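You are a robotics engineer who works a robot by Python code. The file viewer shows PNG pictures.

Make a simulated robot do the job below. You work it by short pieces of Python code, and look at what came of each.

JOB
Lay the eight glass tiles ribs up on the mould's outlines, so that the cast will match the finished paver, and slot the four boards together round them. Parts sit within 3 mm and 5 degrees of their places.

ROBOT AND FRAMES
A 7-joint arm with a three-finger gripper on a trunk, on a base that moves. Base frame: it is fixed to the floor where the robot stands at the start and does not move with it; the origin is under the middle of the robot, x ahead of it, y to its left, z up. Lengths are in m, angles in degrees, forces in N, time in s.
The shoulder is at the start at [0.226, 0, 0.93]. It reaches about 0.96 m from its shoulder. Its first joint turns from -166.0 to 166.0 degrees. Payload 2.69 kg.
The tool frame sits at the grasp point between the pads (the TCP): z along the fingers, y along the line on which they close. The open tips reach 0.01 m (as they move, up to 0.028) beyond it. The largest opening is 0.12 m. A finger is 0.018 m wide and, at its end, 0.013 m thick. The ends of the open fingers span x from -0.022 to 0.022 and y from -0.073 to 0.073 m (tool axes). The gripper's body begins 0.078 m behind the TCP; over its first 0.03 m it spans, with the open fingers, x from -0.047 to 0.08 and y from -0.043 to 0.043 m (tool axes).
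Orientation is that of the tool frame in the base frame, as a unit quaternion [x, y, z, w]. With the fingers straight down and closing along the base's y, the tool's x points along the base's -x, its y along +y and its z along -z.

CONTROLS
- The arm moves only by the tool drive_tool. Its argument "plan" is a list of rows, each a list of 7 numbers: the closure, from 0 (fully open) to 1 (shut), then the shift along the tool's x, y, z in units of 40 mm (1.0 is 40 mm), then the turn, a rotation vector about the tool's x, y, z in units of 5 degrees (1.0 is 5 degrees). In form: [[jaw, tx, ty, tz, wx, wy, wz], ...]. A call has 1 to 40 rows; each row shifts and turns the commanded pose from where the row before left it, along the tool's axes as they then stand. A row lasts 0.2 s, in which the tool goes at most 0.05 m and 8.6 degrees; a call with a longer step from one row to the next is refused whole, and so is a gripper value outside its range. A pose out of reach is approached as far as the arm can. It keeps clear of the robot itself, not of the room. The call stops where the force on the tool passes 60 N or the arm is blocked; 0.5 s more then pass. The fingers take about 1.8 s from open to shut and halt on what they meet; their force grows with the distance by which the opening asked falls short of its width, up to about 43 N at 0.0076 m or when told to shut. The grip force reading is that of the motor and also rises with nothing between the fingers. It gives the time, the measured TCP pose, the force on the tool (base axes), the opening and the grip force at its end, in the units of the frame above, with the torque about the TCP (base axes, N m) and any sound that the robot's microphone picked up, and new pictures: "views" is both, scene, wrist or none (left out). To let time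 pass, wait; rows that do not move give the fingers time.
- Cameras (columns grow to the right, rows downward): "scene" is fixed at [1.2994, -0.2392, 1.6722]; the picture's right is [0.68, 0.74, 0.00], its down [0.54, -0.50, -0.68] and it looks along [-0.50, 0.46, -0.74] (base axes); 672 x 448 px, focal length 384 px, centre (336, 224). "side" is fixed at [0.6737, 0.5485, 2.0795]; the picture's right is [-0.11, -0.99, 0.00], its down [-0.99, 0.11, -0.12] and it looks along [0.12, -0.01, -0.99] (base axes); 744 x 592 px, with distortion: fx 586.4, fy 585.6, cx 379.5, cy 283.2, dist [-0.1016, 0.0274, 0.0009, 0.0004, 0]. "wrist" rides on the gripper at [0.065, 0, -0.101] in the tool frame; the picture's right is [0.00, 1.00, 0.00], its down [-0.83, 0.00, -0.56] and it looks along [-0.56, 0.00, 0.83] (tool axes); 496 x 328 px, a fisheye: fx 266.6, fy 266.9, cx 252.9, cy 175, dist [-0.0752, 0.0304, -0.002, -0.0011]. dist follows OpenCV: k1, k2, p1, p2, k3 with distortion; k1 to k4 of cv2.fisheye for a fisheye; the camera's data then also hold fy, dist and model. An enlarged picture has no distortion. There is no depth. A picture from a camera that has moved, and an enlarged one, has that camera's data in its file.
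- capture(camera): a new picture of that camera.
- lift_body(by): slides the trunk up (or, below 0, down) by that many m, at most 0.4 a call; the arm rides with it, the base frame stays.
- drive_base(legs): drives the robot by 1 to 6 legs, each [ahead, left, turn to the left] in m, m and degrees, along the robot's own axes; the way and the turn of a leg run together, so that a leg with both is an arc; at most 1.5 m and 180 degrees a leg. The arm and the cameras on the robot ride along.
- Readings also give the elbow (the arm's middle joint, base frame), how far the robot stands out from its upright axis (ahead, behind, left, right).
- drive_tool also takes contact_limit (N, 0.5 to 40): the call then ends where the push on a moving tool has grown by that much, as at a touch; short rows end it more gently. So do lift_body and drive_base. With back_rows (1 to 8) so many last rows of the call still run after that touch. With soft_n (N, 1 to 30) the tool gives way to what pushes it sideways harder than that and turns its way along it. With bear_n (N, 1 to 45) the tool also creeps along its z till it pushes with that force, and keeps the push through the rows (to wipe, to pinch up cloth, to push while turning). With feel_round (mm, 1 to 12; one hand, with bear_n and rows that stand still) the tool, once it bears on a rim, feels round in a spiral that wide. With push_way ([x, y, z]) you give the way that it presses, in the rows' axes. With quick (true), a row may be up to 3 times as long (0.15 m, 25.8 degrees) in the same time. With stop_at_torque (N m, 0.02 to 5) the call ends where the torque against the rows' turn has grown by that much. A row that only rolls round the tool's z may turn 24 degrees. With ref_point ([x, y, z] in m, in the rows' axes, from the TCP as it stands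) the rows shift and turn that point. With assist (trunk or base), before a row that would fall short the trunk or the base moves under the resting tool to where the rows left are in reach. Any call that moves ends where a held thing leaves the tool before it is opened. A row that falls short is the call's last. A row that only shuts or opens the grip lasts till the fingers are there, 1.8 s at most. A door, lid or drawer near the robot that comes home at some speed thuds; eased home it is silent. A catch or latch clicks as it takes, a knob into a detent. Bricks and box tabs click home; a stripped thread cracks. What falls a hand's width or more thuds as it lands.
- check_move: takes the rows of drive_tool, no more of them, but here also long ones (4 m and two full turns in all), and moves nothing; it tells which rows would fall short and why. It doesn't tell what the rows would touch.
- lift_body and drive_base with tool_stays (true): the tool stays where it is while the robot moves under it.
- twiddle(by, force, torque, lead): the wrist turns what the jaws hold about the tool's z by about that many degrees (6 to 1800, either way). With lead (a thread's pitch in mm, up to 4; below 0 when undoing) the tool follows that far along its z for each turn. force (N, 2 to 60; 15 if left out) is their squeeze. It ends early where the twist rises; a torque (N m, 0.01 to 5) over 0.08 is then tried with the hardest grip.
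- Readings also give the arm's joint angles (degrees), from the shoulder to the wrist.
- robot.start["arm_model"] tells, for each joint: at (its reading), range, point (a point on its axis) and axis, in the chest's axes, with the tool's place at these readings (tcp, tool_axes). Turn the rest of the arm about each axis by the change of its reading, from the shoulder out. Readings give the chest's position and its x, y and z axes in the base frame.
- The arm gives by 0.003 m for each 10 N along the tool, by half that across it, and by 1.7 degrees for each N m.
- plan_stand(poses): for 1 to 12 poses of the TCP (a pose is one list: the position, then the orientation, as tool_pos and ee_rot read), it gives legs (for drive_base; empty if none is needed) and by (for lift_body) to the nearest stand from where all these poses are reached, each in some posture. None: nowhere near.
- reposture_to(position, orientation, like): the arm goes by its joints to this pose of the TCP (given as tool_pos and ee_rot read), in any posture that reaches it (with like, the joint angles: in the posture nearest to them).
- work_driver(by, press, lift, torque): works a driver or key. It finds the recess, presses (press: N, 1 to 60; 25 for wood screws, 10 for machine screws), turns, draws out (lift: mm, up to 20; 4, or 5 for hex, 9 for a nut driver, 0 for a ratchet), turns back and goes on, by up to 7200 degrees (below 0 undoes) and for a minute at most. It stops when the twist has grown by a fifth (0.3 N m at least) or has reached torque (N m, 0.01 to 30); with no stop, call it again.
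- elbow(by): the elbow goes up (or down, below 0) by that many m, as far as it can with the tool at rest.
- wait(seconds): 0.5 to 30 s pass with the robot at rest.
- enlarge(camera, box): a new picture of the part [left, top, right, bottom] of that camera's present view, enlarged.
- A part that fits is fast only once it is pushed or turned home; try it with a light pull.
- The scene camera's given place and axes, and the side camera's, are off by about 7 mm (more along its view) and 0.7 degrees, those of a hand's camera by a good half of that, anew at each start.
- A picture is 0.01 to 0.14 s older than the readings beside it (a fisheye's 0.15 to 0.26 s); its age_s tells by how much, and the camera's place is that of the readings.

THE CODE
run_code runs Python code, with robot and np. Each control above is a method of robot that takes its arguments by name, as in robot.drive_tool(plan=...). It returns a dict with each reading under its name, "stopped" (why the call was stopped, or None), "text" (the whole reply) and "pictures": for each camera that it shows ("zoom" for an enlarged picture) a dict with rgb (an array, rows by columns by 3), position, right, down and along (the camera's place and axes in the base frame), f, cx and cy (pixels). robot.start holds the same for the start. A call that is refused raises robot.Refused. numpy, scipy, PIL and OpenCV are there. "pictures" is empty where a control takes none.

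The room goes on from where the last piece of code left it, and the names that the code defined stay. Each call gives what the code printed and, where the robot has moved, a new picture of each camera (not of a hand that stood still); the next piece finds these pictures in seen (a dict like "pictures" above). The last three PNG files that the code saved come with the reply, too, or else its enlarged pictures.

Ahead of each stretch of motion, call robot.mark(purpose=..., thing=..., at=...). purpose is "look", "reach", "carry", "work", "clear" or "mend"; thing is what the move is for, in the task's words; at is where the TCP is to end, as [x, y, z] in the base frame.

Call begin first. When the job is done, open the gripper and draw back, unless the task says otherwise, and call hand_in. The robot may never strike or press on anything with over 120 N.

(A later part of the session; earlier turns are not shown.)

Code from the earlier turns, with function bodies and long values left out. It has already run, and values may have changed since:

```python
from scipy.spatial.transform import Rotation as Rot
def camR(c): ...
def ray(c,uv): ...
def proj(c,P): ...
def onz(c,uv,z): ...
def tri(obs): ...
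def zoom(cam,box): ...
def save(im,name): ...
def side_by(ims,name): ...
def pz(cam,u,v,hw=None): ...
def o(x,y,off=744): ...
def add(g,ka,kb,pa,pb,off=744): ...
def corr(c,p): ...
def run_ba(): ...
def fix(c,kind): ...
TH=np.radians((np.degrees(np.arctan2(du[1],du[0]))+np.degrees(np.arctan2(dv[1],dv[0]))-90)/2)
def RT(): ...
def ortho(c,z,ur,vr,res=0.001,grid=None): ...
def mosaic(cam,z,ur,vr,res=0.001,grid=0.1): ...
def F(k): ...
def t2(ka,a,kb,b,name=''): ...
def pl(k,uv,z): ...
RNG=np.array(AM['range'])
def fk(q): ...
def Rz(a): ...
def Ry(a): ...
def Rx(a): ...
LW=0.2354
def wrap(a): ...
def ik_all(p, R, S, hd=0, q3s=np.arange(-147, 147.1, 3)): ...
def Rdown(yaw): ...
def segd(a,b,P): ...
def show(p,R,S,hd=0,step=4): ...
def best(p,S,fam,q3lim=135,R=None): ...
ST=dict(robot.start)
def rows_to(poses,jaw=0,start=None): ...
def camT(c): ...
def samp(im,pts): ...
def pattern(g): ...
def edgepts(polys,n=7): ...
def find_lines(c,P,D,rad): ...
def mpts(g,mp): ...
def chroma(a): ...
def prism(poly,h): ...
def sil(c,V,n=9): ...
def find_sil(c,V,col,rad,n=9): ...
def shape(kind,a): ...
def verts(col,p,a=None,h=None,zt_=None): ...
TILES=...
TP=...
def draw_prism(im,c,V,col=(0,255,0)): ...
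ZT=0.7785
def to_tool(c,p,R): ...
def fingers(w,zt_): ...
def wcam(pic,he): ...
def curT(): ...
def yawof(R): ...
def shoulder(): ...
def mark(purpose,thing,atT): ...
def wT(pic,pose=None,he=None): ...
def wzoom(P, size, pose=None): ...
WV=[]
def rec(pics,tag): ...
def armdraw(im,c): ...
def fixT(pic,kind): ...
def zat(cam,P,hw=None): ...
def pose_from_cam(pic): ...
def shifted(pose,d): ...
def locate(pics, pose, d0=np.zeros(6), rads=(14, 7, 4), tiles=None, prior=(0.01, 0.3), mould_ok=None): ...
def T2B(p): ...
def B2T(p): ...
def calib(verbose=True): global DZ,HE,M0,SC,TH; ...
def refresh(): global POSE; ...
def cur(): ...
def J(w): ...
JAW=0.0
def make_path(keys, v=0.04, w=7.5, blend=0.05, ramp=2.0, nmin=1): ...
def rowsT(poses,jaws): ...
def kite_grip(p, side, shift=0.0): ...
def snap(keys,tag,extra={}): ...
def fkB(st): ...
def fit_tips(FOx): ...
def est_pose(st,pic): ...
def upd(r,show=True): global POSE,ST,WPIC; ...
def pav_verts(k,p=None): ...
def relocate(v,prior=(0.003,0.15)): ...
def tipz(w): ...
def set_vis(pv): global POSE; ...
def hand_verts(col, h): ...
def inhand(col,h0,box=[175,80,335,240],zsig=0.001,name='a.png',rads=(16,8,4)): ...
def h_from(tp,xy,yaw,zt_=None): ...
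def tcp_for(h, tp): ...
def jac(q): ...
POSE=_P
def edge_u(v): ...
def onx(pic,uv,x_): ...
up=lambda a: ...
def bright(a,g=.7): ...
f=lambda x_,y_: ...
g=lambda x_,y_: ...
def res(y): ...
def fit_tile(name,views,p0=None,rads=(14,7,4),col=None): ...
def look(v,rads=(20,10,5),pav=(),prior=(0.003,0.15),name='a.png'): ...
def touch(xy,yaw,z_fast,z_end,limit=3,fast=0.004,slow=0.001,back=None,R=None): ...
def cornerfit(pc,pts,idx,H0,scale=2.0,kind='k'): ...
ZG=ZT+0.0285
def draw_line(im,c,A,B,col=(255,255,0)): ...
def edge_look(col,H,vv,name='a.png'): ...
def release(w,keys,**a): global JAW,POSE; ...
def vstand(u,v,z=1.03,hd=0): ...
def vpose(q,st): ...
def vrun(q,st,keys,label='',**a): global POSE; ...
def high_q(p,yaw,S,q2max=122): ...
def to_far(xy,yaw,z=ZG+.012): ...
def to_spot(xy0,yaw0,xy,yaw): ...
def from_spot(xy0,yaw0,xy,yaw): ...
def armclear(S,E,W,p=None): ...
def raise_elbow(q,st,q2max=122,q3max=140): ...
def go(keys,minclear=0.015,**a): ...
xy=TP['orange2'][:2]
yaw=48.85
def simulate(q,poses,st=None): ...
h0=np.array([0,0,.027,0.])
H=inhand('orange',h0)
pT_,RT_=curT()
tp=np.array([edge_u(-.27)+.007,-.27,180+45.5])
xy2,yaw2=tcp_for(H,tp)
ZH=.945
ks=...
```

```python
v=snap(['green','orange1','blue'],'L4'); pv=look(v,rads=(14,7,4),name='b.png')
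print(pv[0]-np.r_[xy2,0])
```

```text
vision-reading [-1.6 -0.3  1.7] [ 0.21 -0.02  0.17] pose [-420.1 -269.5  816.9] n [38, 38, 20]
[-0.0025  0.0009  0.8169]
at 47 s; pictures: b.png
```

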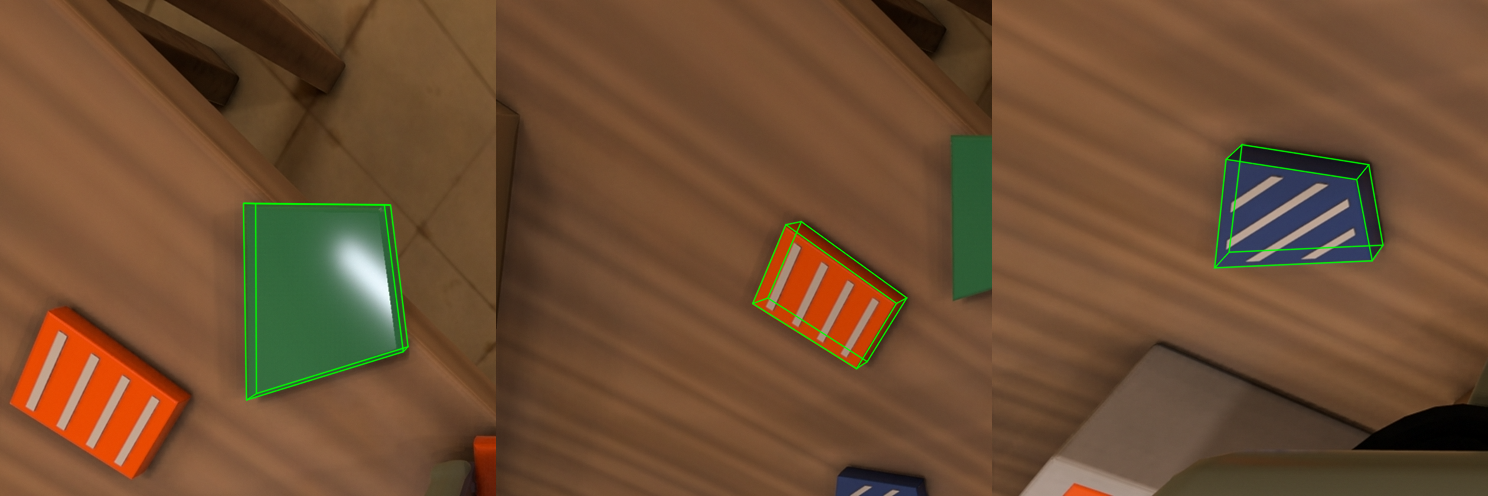

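```python
set_vis((pv[0]-[0,0,.0007],pv[1]))
r=go([([*xy2,ZG+.0003],yaw2)],v=.004,ramp=1,hold=2)
TP['orange2']=tp
xy,yaw,wd=kite_grip(TP['yellow'],-1,shift=-0.002); print(xy,yaw)
ks=[([*xy2,ZH-.04],yaw2),([-.37,-.19,ZH],yaw2,J(.054)),([.02,.08,ZH],30)]
q=vrun(ST['joint angles'],ST,ks,'back',blend=.08)
def jplan(p,yaw,q0,q2max=112.5,R=None,show=True):
    S=shoulder(); R=Rdown(yaw) if R is None else R
    sol=[s_ for s_ in ik_all(p,R,S,np.degrees(np.arctan2(ST['chest axes'][0][1],ST['chest axes'][0][0])-TH),np.arange(30,135,1.)) if s_[0][5]>0 and s_[0][1]<=q2max]
    q1=max(sol,key=lambda s_:s_[2][2])[0]; cl=[];P=[]
    for a in np.linspace(0,1,11):
        q=np.array(q0)*(1-a)+q1*a; pp,RR=vpose(q,ST); pp=B2T(pp); RR=RT().T@RR; E=B2T(np.array(ST['chest axes']).T@fk(q)[2][3]+ST['chest position'])
        cl.append(armclear(S,E,pp-LW*RR[:,2],pp)); P.append(pp)
    if show: print('joint move to',np.round(q1),'card',np.round(np.min(cl,0)*1000),'\n',np.round(np.array(P)[::2]*1000).tolist())
    return q1
q1=jplan([*xy,ZG+.035],yaw,q); vrun(q1,ST,[([*xy,ZG],yaw)],'down')
```

```text
stop: None | t 48.2 | T [-416.6 -268.5  807.5] yaw 45.7 z-axis [-0.003  0.    -1.   ] | F [0.4, 1.5, -0.5] w 0.0339 16.5
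   q [54.8, 97.6, 102.8, 51.9, 75.9, 84.7, 28.8] elbow [-0.354  0.086  1.071] shoulder [-0.53   0.402  1.028] clear [0.188 0.198 0.379] {}
   6 rows, err [0.9 1.9 0.2] [ 0.03  0.17 -0.09] mean F [-0.04, -0.14, 0.13]
[0.0101 0.3063] 23.61751580503831
back       n=19 card [24. 34. 78.] q [ -2. 107.  91.  62.  74.  97.  89.] marg [109.  13.  45.  48.  88.  18.  83.] Ez 1.13 err 0
joint move to [-34. 112. 105.  92.  68.  75. 104.] card [24. 34. 47.] 
 [[20.0, 80.0, 945.0], [32.0, 122.0, 929.0], [38.0, 167.0, 910.0], [37.0, 213.0, 888.0], [29.0, 260.0, 865.0], [12.0, 306.0, 841.0]]
down       n=2 card [29. 30. 73.] q [-34. 110. 107.  93.  70.  73. 103.] marg [130.  13.  40.  54.  94.  41.  68.] Ez 1.14 err 0
at 48 s; pictures: scene, wrist, side
```

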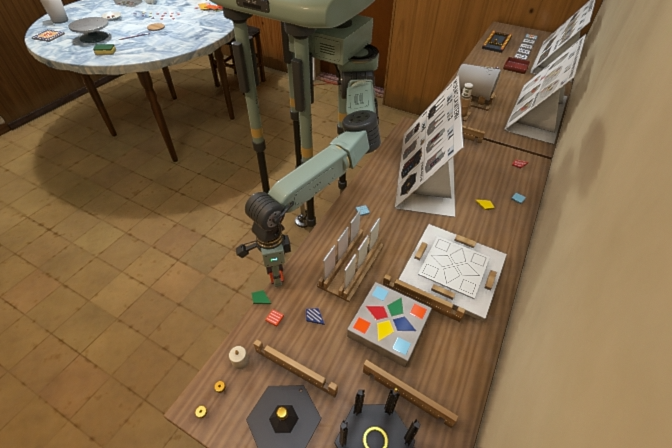

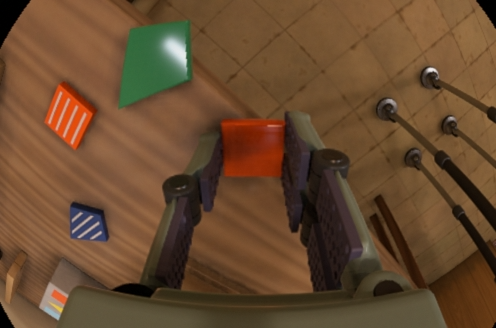

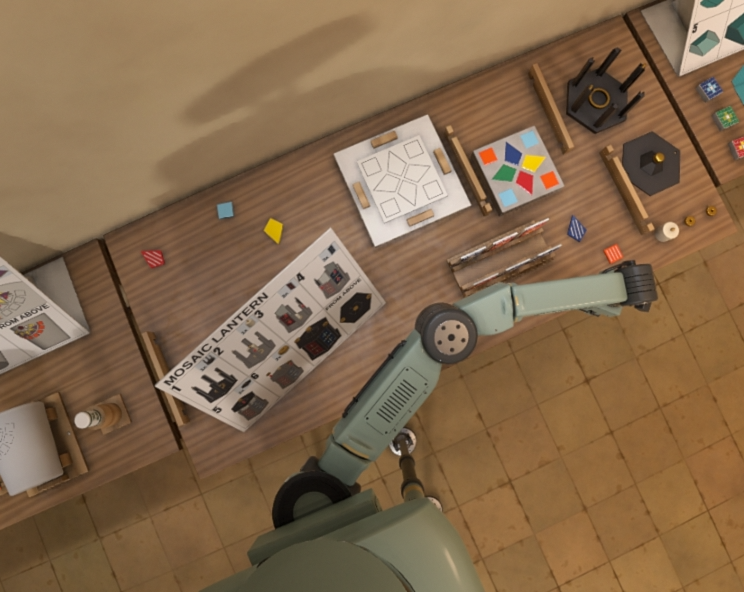

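```python
mark('reach','yellow glass tile',[*xy,ZG])
r=release(.046,ks,blend=.08)
def check_spot(n):
    vs=[(zat(k,[*TP[n][:2],ZT]),ZT) for k in ('side','scene')]; TP[n]=fit_tile(n,vs); ims=[]
    for c,_ in vs:
        im=c['rgb'].copy(); draw_prism(im,c,verts(TILES[n][0],TP[n])); vv=TP[n][1]; draw_line(im,c,[edge_u(vv-.07),vv-.07,ZT],[edge_u(vv+.07),vv+.07,ZT]); ims.append(im)
    side_by(ims,'b.png'); print('   inside the edge by',round((TP[n][0]-edge_u(TP[n][1]))*1000,1))
check_spot('orange2')
q1=jplan([*xy,ZG+.035],yaw,ST['joint angles'])
```

```text
stop: None | t 53.8 | T [ 21.9  80.7 942.6] yaw 29.9 z-axis [ 0.001 -0.008 -1.   ] | F [-0.1, -0.9, 0.2] w 0.0541 0.1
   q [-2.3, 106.2, 91.3, 62.4, 74.8, 95.9, 89.1] elbow [-0.183  0.376  1.127] shoulder [-0.53   0.404  1.029] clear [0.02  0.03  0.081] {}
orange2 [-416.7 -270. ] 225.8 76 0.44
   inside the edge by 7.6
joint move to [-34. 112. 105.  92.  68.  75. 104.] card [22. 32. 47.] 
 [[22.0, 81.0, 941.0], [33.0, 123.0, 926.0], [39.0, 168.0, 908.0], [38.0, 214.0, 887.0], [29.0, 260.0, 865.0], [12.0, 306.0, 841.0]]
at 54 s; pictures: scene, wrist, side, b.png
```

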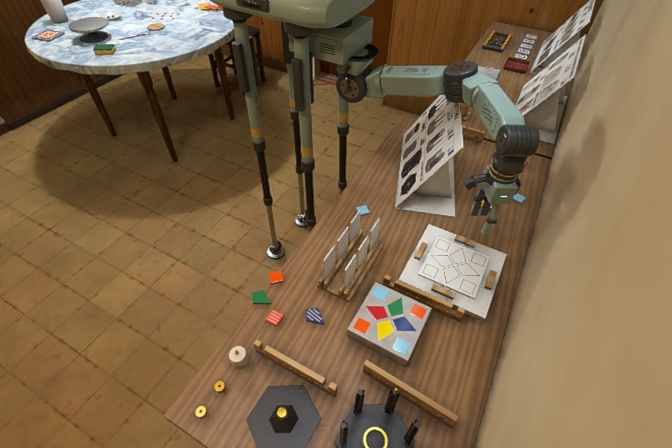

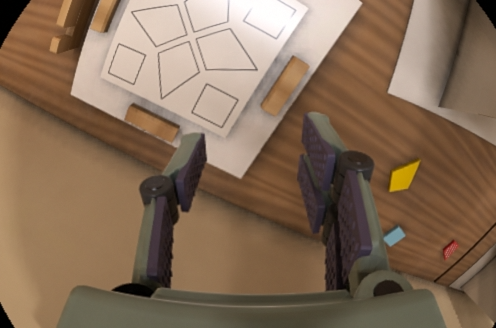

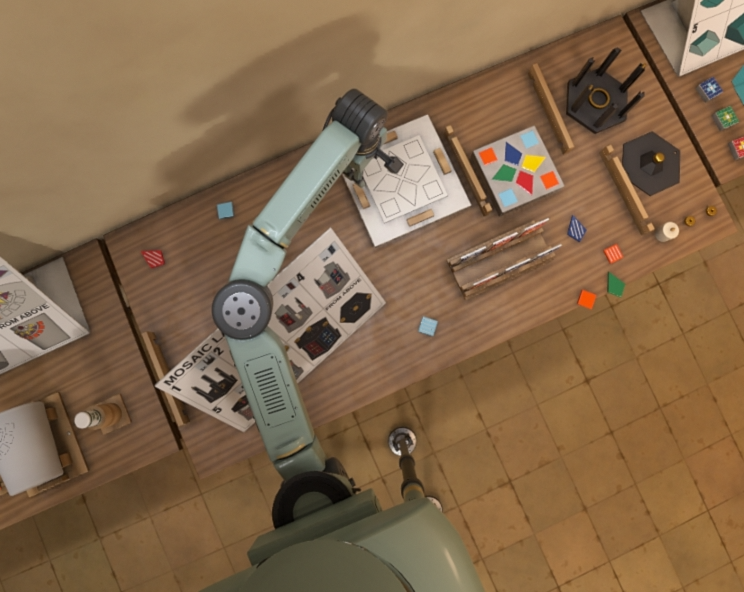

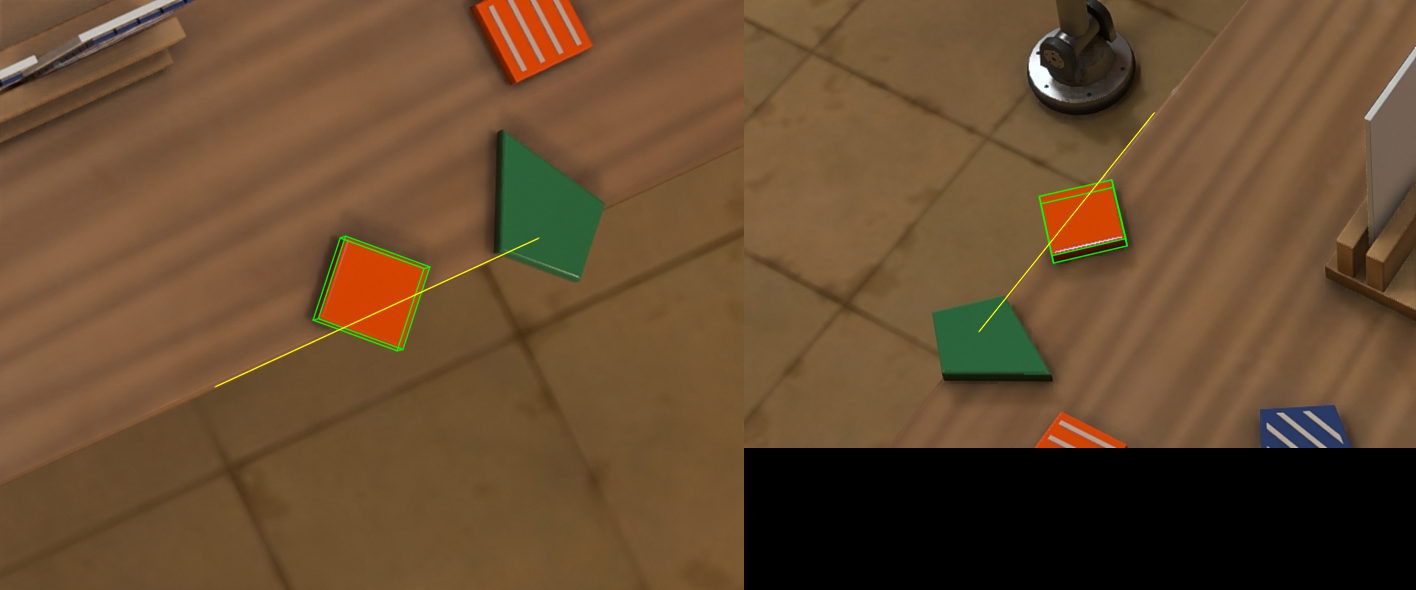

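```python
def repos(p,yaw,q1,R=None):
    R=Rdown(yaw) if R is None else R
    r=robot.reposture_to(position=[float(a) for a in T2B(p)],orientation=[float(a) for a in Rot.from_matrix(RT()@R).as_quat()],like=[float(a) for a in q1]); upd(r); return r
r=repos([*xy,ZG+.035],yaw,q1)
v=snap(['yellow'],'L5'); pv=look(v)
```

```text
stop: None | t 55.7 | T [ 10.2 306.5 842.1] yaw 23.7 z-axis [ 0.    -0.002 -1.   ] | F [0.2, 0.0, -0.1] w 0.0541 0.0
   q [-35.2, 111.3, 103.5, 92.7, 68.7, 76.3, 103.7] elbow [-0.231  0.569  1.151] shoulder [-0.53   0.403  1.028] clear [0.041 0.046 0.064] {}
vision-reading [ 0.2 -2.5 -1.4] [-0.   -0.01  0.04] pose [ 10.4 304.  840.7] n [38]
at 56 s; pictures: scene, wrist, side, a.png
```

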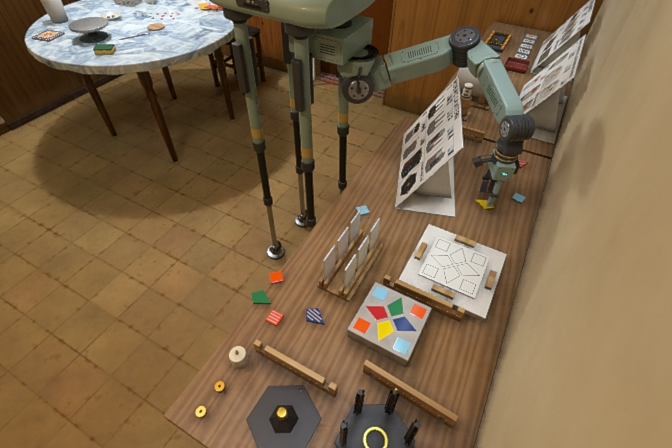

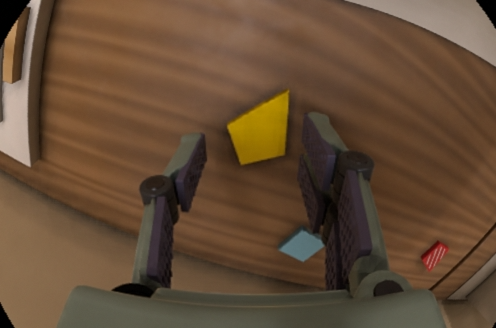

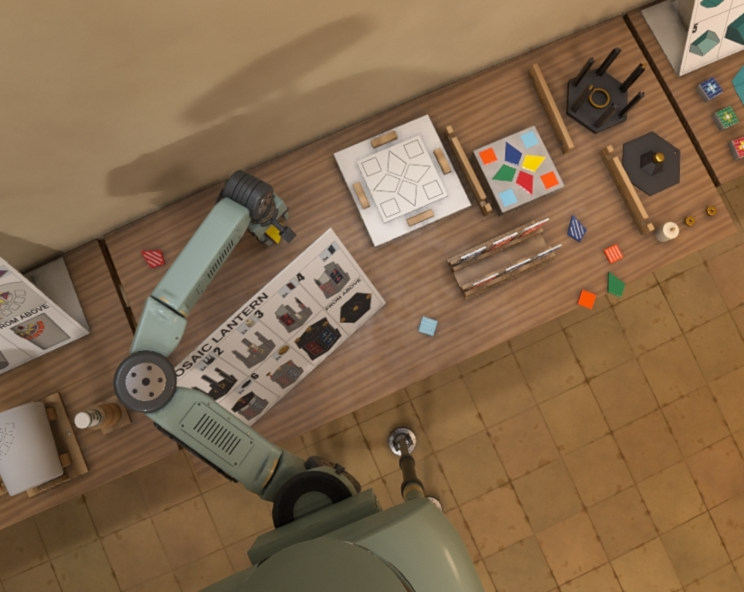

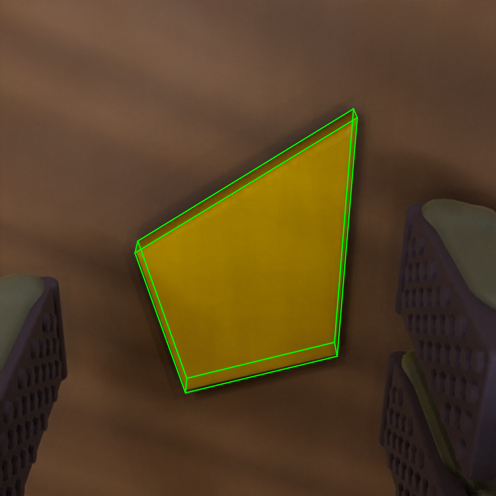

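```python
p_,R_=curT(); set_vis((np.r_[(pv[0][:2]+p_[:2])/2,.3*pv[0][2]+.7*p_[2]],R_))
r=go([([*xy,ZG+.008],yaw),([*xy,ZG-.0003],yaw)],v=.010,blend=.003,ramp=2,hold=1,then_jaw=J(.0365))
h0=h_from(TP['yellow'],xy,yaw); print(h0); H=inhand('yellow',h0)
```

```text
stop: None | t 58.3 | T [ 11.  308.1 807.6] yaw 23.8 z-axis [-0.003 -0.001 -1.   ] | F [-0.3, 0.4, 3.6] w 0.0406 16.1
   q [-35.3, 106.0, 103.6, 92.9, 74.0, 76.2, 102.3] elbow [-0.223  0.573  1.125] shoulder [-0.53   0.403  1.029] clear [0.015 0.021 0.082] {}
   9 rows, err [0.8 1.7 0.9] [-0.07  0.18  0.14] mean F [-0.02, 0.52, 0.88]
[-0.0035  0.003   0.0265 28.716 ]
in hand [-2.59  2.87 25.24] 28.86 54 0.23
at 58 s; pictures: scene, wrist, side, a.png
```

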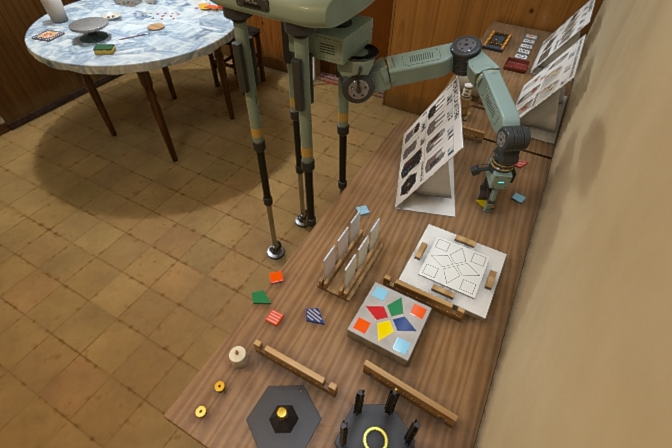

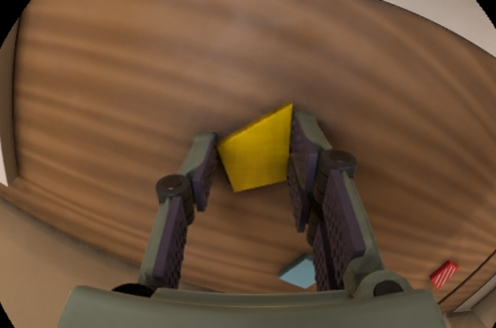

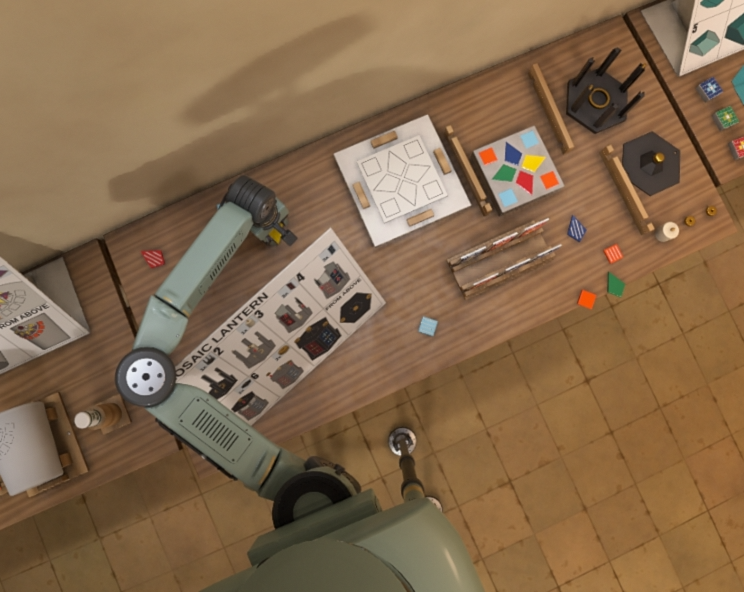

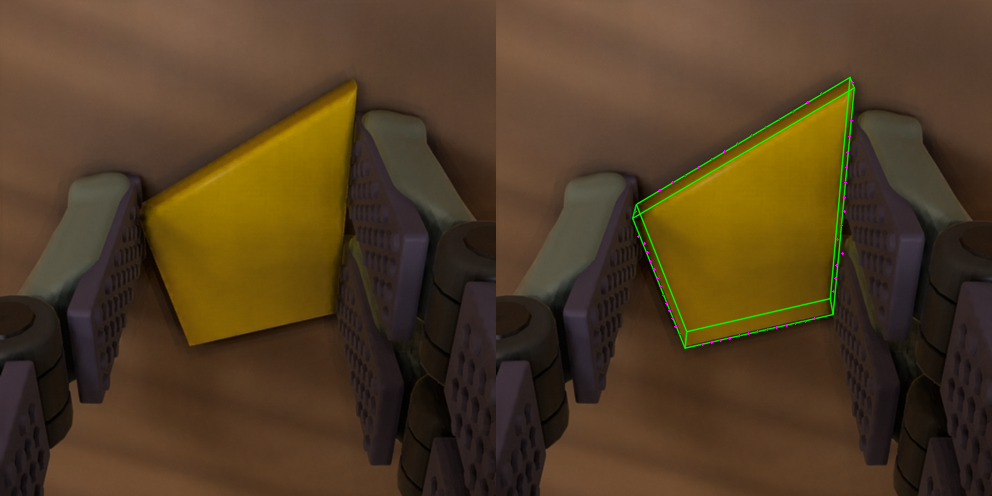

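```python
H[2]=.026
tp=np.array([edge_u(-.195)+.007,-.195,180.5]); xy2,yaw2=tcp_for(H,tp); print(xy2,yaw2)
def carry(ks,lead=(.002,.005,.010),hold=2,dry=False,minclear=0.012,**a):
    global POSE,JAW
    p,R=curT(); pre=[(p+[0,0,z],R) for z in lead]; _P=POSE; set_vis(pre[-1]); poses,jaws=make_path(ks,**a); POSE=_P
    poses=pre+poses; rows=rowsT(poses,[JAW]*len(poses))+[[JAW,0,0,0,0,0,0]]*hold
    sim=simulate(ST['joint angles'],poses); S=shoulder()
    cl=np.array([armclear(S,E,p-LW*R[:,2],p) for (q,E),(p,R) in zip(sim,poses)]); Q=np.array([q for q,E in sim])
    print(len(rows),'rows; card',np.round(cl.min(0)*1000),'end q',np.round(Q[-1]),'margins',np.round(np.minimum(Q-RNG[:,0],RNG[:,1]-Q).min(0)))
    ck=robot.check_move(plan=rows[:40])['text']
    if dry or len(rows)>40 or 'every row' not in ck or cl.min()<minclear: print('NOT RUN',ck); return None
    r=robot.drive_tool(plan=rows); upd(r); p,R=curT(); dr=Rot.from_matrix(R@poses[-1][1].T).as_rotvec()
    print('   err',np.round((p-poses[-1][0])*1000,1),np.round(np.degrees(dr),2)); return r
mark('carry','yellow glass tile',[*xy2,ZG])
ks=[([xy[0]+.01,xy[1]-.03,ZG+.07],yaw),([0.0,.05,ZH],yaw),([-.385,-.16,ZH],yaw2),([*xy2,ZH-.06],yaw2),([*xy2,ZG+.008],yaw2)]
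r=carry(ks,blend=.08,v=.036,ramp=3)
if r:
    v=snap(['green','orange1','orange2'],'L6'); pv=look(v,rads=(14,7,4),name='b.png'); set_vis(pv); print(pv[0]-np.r_[xy2,0]); pic=edge_look('yellow',H,-.195)
```

```text
[-0.4188 -0.1988] 29.357848165010495
32 rows; card [12. 19. 26.] end q [ 42. 102. 102.  76.  76.  82.  34.] margins [122.  12.  44.  54.  88.  24.  70.]
stop: None | t 64.8 | T [-420.4 -197.2  813.9] yaw 29.2 z-axis [-0.001 -0.    -1.   ] | F [-0.2, 0.4, -0.5] w 0.0406 16.7
   q [41.5, 100.3, 100.2, 76.9, 77.5, 82.5, 33.8] elbow [-0.288  0.139  1.088] shoulder [-0.529  0.403  1.031] clear [0.127 0.137 0.32 ] {}
   err [-1.6  1.5 -1.1] [-0.02  0.05 -0.14]
vision-reading [-0.2 -0.8  1.3] [-0.01  0.04  0.13] pose [-420.6 -198.   815.2] n [29, 38, 38]
[-0.0018  0.0008  0.8152]
at 65 s; pictures: scene, wrist, side, b.png, a.png
```

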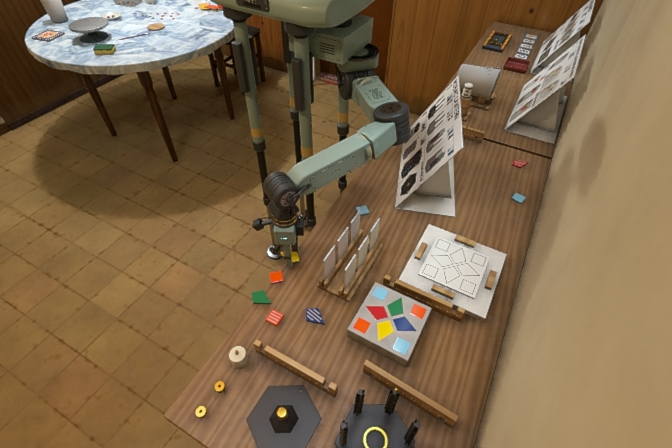

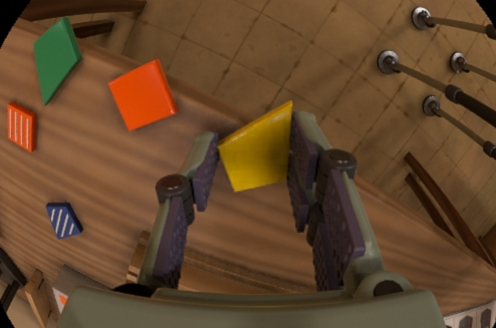

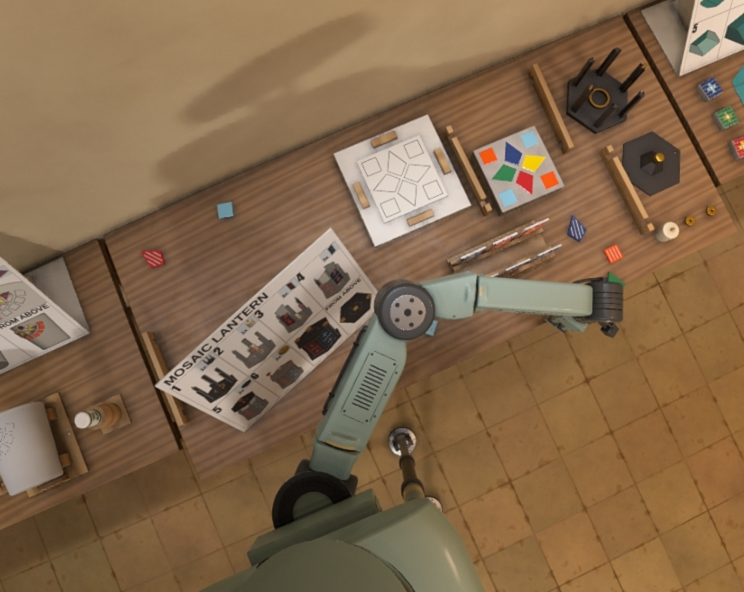

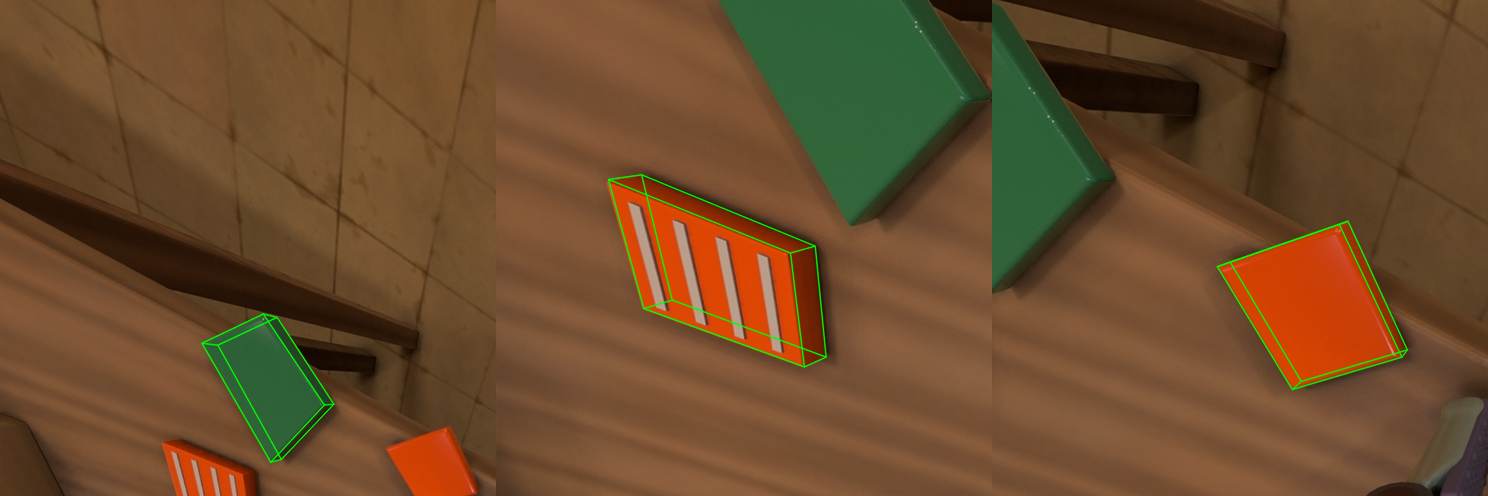

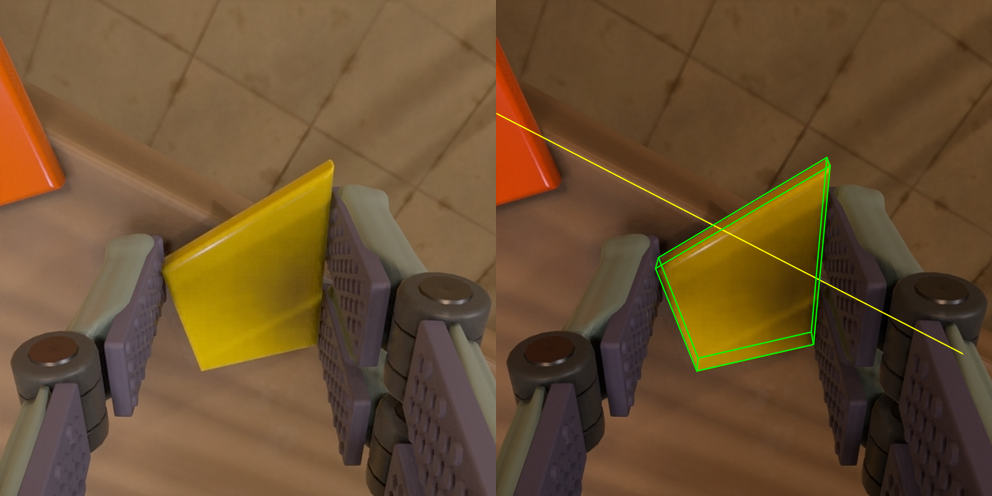

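```python
set_vis((pv[0]-[0,0,.0005],pv[1]))
r=go([([*xy2,ZG+.0003],yaw2)],v=.004,ramp=1,hold=1)
TP['yellow']=tp
xy=TP['lb2'][:2]; yaw=TP['lb2'][2]+90
mark('reach','light blue glass tile',[*xy,ZG])
ks=[([*xy2,ZH-.04],yaw2),([-.37,-.16,ZH],yaw2+5,J(.046)),([.02,.08,ZH],60)]
q=vrun(ST['joint angles'],ST,ks,'back',blend=.08)
r=release(.053,ks,blend=.08)
check_spot('yellow')
q1=jplan([*xy,ZG+.035],yaw,ST['joint angles']); vrun(q1,ST,[([*xy,ZG],yaw)],'down')
c=zat('side',[.17,.40,ZT]); im=c['rgb'].copy(); draw_line(im,c,[.165,.3,ZT],[.165,.5,ZT]); save(im,'a.png')
```

```text
stop: None | t 65.9 | T [-417.7 -197.6  807.7] yaw 29.2 z-axis [-0.    -0.002 -1.   ] | F [0.7, -0.7, 2.3] w 0.0406 16.7
   q [41.5, 99.8, 100.5, 76.8, 78.0, 82.1, 34.0] elbow [-0.287  0.139  1.08 ] shoulder [-0.529  0.403  1.031] clear [0.122 0.132 0.317] {}
   4 rows, err [1.1 1.2 0.4] [-0.11  0.02 -0.15] mean F None
back       n=18 card [31. 41. 76.] q [ -2. 108.  93.  63.  73.  95.  59.] marg [123.  13.  47.  61.  87.  20. 113.] Ez 1.14 err 0
stop: None | t 70.3 | T [ 19.3  79.6 944.5] yaw 60.2 z-axis [ 0.     0.003 -1.   ] | F [0.4, -0.5, 0.9] w 0.0458 0.0
   q [-2.0, 107.2, 92.6, 62.6, 73.6, 95.8, 58.5] elbow [-0.185  0.38   1.133] shoulder [-0.529  0.403  1.031] clear [0.026 0.036 0.081] {}
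yellow [-417.  -195.1] 180.8 76 0.37
   inside the edge by 7.9
joint move to [-31. 112. 116.  70.  60.  75.  72.] card [29. 39. 75.] 
 [[19.0, 79.0, 945.0], [49.0, 133.0, 925.0], [73.0, 193.0, 904.0], [91.0, 257.0, 883.0], [101.0, 325.0, 862.0], [103.0, 396.0, 841.0]]
down       n=2 card [ 27.  35. 179.] q [-31. 110. 117.  71.  61.  72.  71.] marg [133.  13.  30.  69. 103.  41. 100.] Ez 1.14 err 0
at 70 s; pictures: scene, wrist, side, b.png, a.png
```

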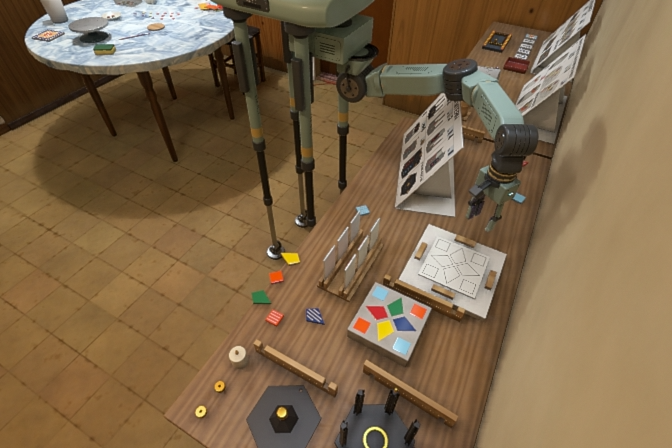

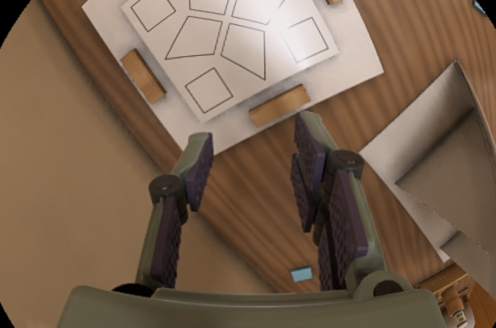

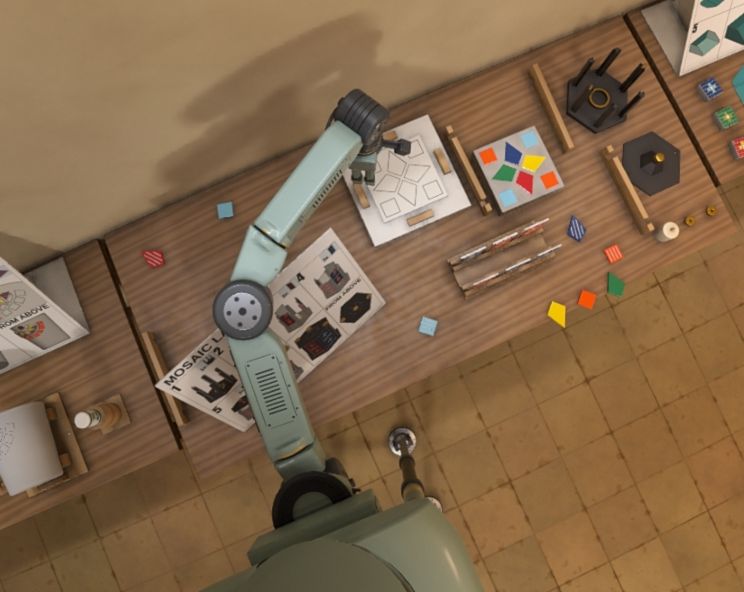

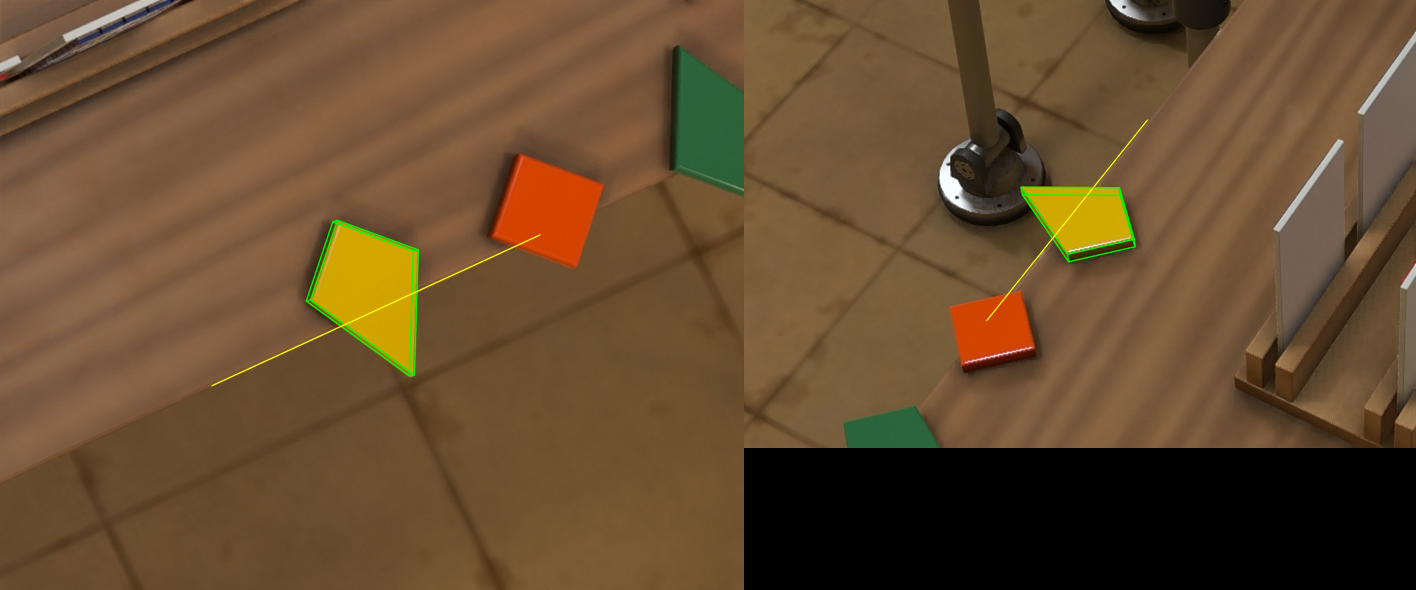

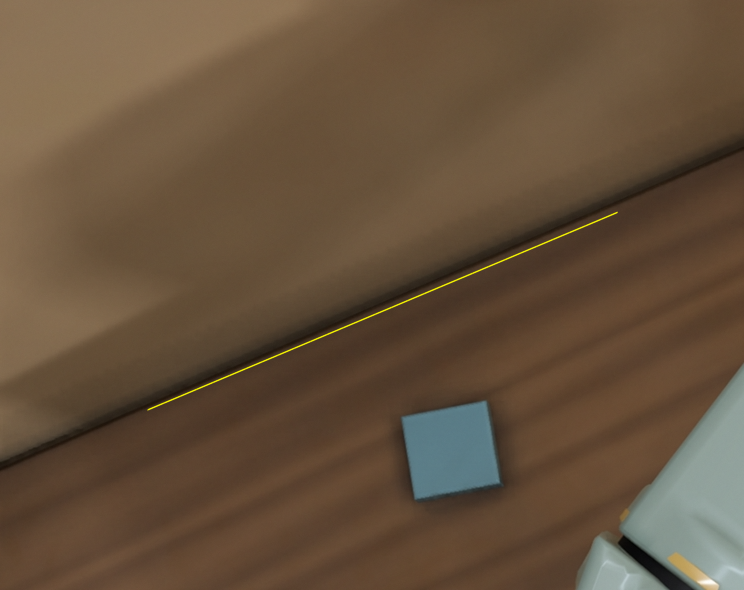

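```python
q1=jplan([xy[0]-.003,xy[1],ZG+.025],yaw,ST['joint angles'],q2max=115)
r=repos([xy[0]-.003,xy[1],ZG+.025],yaw,q1)
v=snap(['lb2'],'L7'); pv=look(v)
```

```text
joint move to [-29. 115. 122.  71.  55.  71.  74.] card [29. 39. 74.] 
 [[19.0, 79.0, 945.0], [47.0, 131.0, 922.0], [71.0, 189.0, 899.0], [88.0, 253.0, 876.0], [98.0, 322.0, 853.0], [100.0, 396.0, 831.0]]
stop: None | t 72.0 | T [ 97.  394.5 832.4] yaw 77.2 z-axis [-0.001 -0.002 -1.   ] | F [0.9, 0.2, -0.6] w 0.0458 0.1
   q [-31.0, 112.9, 117.9, 71.7, 58.0, 73.3, 72.4] elbow [-0.224  0.546  1.154] shoulder [-0.529  0.402  1.03 ] clear [0.045 0.051 0.173] {}
vision-reading [-0.  -2.7  0.5] [ 0.   -0.    0.01] pose [ 96.9 391.8 832.9] n [38]
at 72 s; pictures: scene, wrist, side, a.png
```

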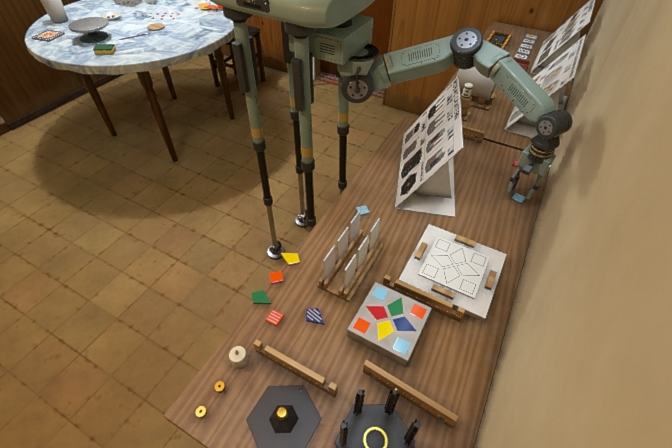

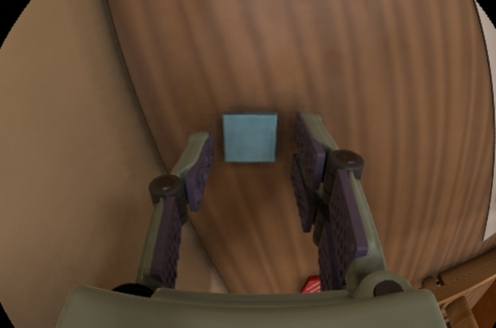

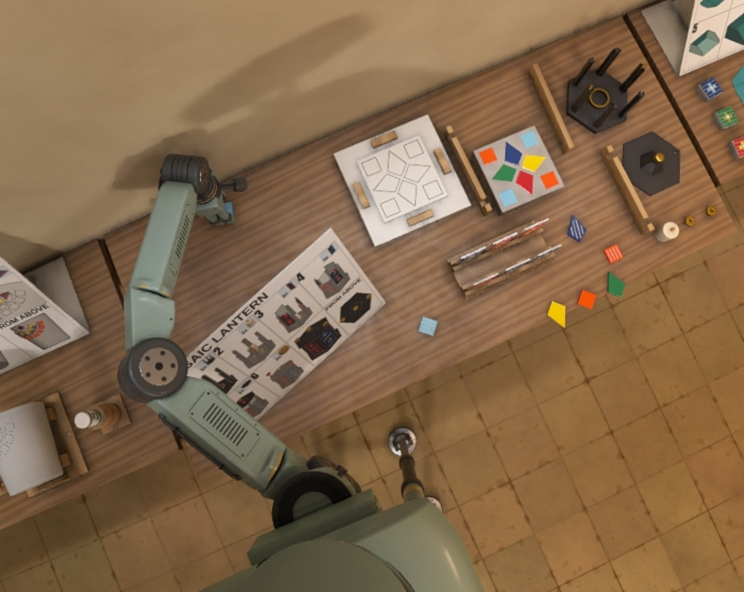

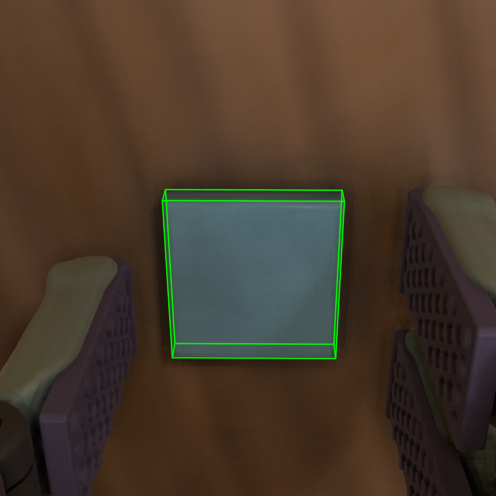

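```python
p_,R_=curT(); set_vis((np.r_[(pv[0][:2]*.7+p_[:2]*.3),.5*pv[0][2]+.5*p_[2]],R_))
r=go([([*xy,ZG+.008],yaw),([*xy,ZG-.0002],yaw)],v=.010,blend=.003,ramp=2,hold=1,then_jaw=J(.030))
H=inhand('lb',np.array([0,0,.0265,0.]),name='c.png')
assert ST['finger_force']>10 and abs(ST['gripper_width']-.034)<.0015
H[2]=.0265
tp=np.array([edge_u(-.12)+.007,-.12,180+45.5]); xy2,yaw2=tcp_for(H,tp); print(xy2,yaw2)
mark('carry','light blue glass tile',[*xy2,ZG])
ks=[([xy[0]-.02,xy[1]-.05,ZG+.06],yaw),([0.01,.05,ZH],60),([-.385,-.10,ZH],yaw2),([*xy2,ZH-.06],yaw2),([*xy2,ZG+.008],yaw2)]
r=carry(ks,lead=(.003,.008),blend=.09,v=.038,ramp=3)
if r:
    v=snap(['yellow','orange1','orange2'],'L8'); pv=look(v,rads=(14,7,4),name='b.png'); set_vis(pv); print(pv[0]-np.r_[xy2,0]); pic=edge_look('lb',H,-.12)
```

```text
stop: None | t 74.5 | T [100.3 400.4 808.2] yaw 77.8 z-axis [ 0.     0.001 -1.   ] | F [0.4, 0.6, 3.0] w 0.0339 16.3
   q [-31.1, 109.6, 117.5, 70.9, 61.2, 72.5, 71.5] elbow [-0.218  0.551  1.135] shoulder [-0.53   0.403  1.031] clear [0.025 0.033 0.184] {}
   8 rows, err [0.2 4.3 1.4] [ 0.03 -0.01  0.47] mean F [-0.34, -0.28, 2.37]
in hand [ 1.19 -0.03 27.04] -0.06 52 0.28
[-0.4179 -0.1191] 45.43933337615505
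32 rows; card [28. 36. 54.] end q [ 30. 103.  99.  96.  78.  80.  10.] margins [133.  12.  30.  51.  86.  24. 100.]
stop: None | t 81.0 | T [-418.6 -117.3  811.6] yaw 45.6 z-axis [-0.002  0.    -1.   ] | F [0.1, -0.4, -0.4] w 0.0339 16.8
   q [29.7, 102.4, 98.3, 97.0, 78.5, 80.4, 9.2] elbow [-0.239  0.194  1.101] shoulder [-0.53   0.403  1.028] clear [0.078 0.088 0.253] {}
   err [-0.7  1.8 -3.4] [0.   0.09 0.18]
vision-reading [ 0.  -1.8  0. ] [-0.15  0.02  0.06] pose [-418.6 -119.1  811.6] n [38, 0, 38]
[-0.0007  0.      0.8116]
at 81 s; pictures: scene, wrist, side, c.png, b.png, a.png
```

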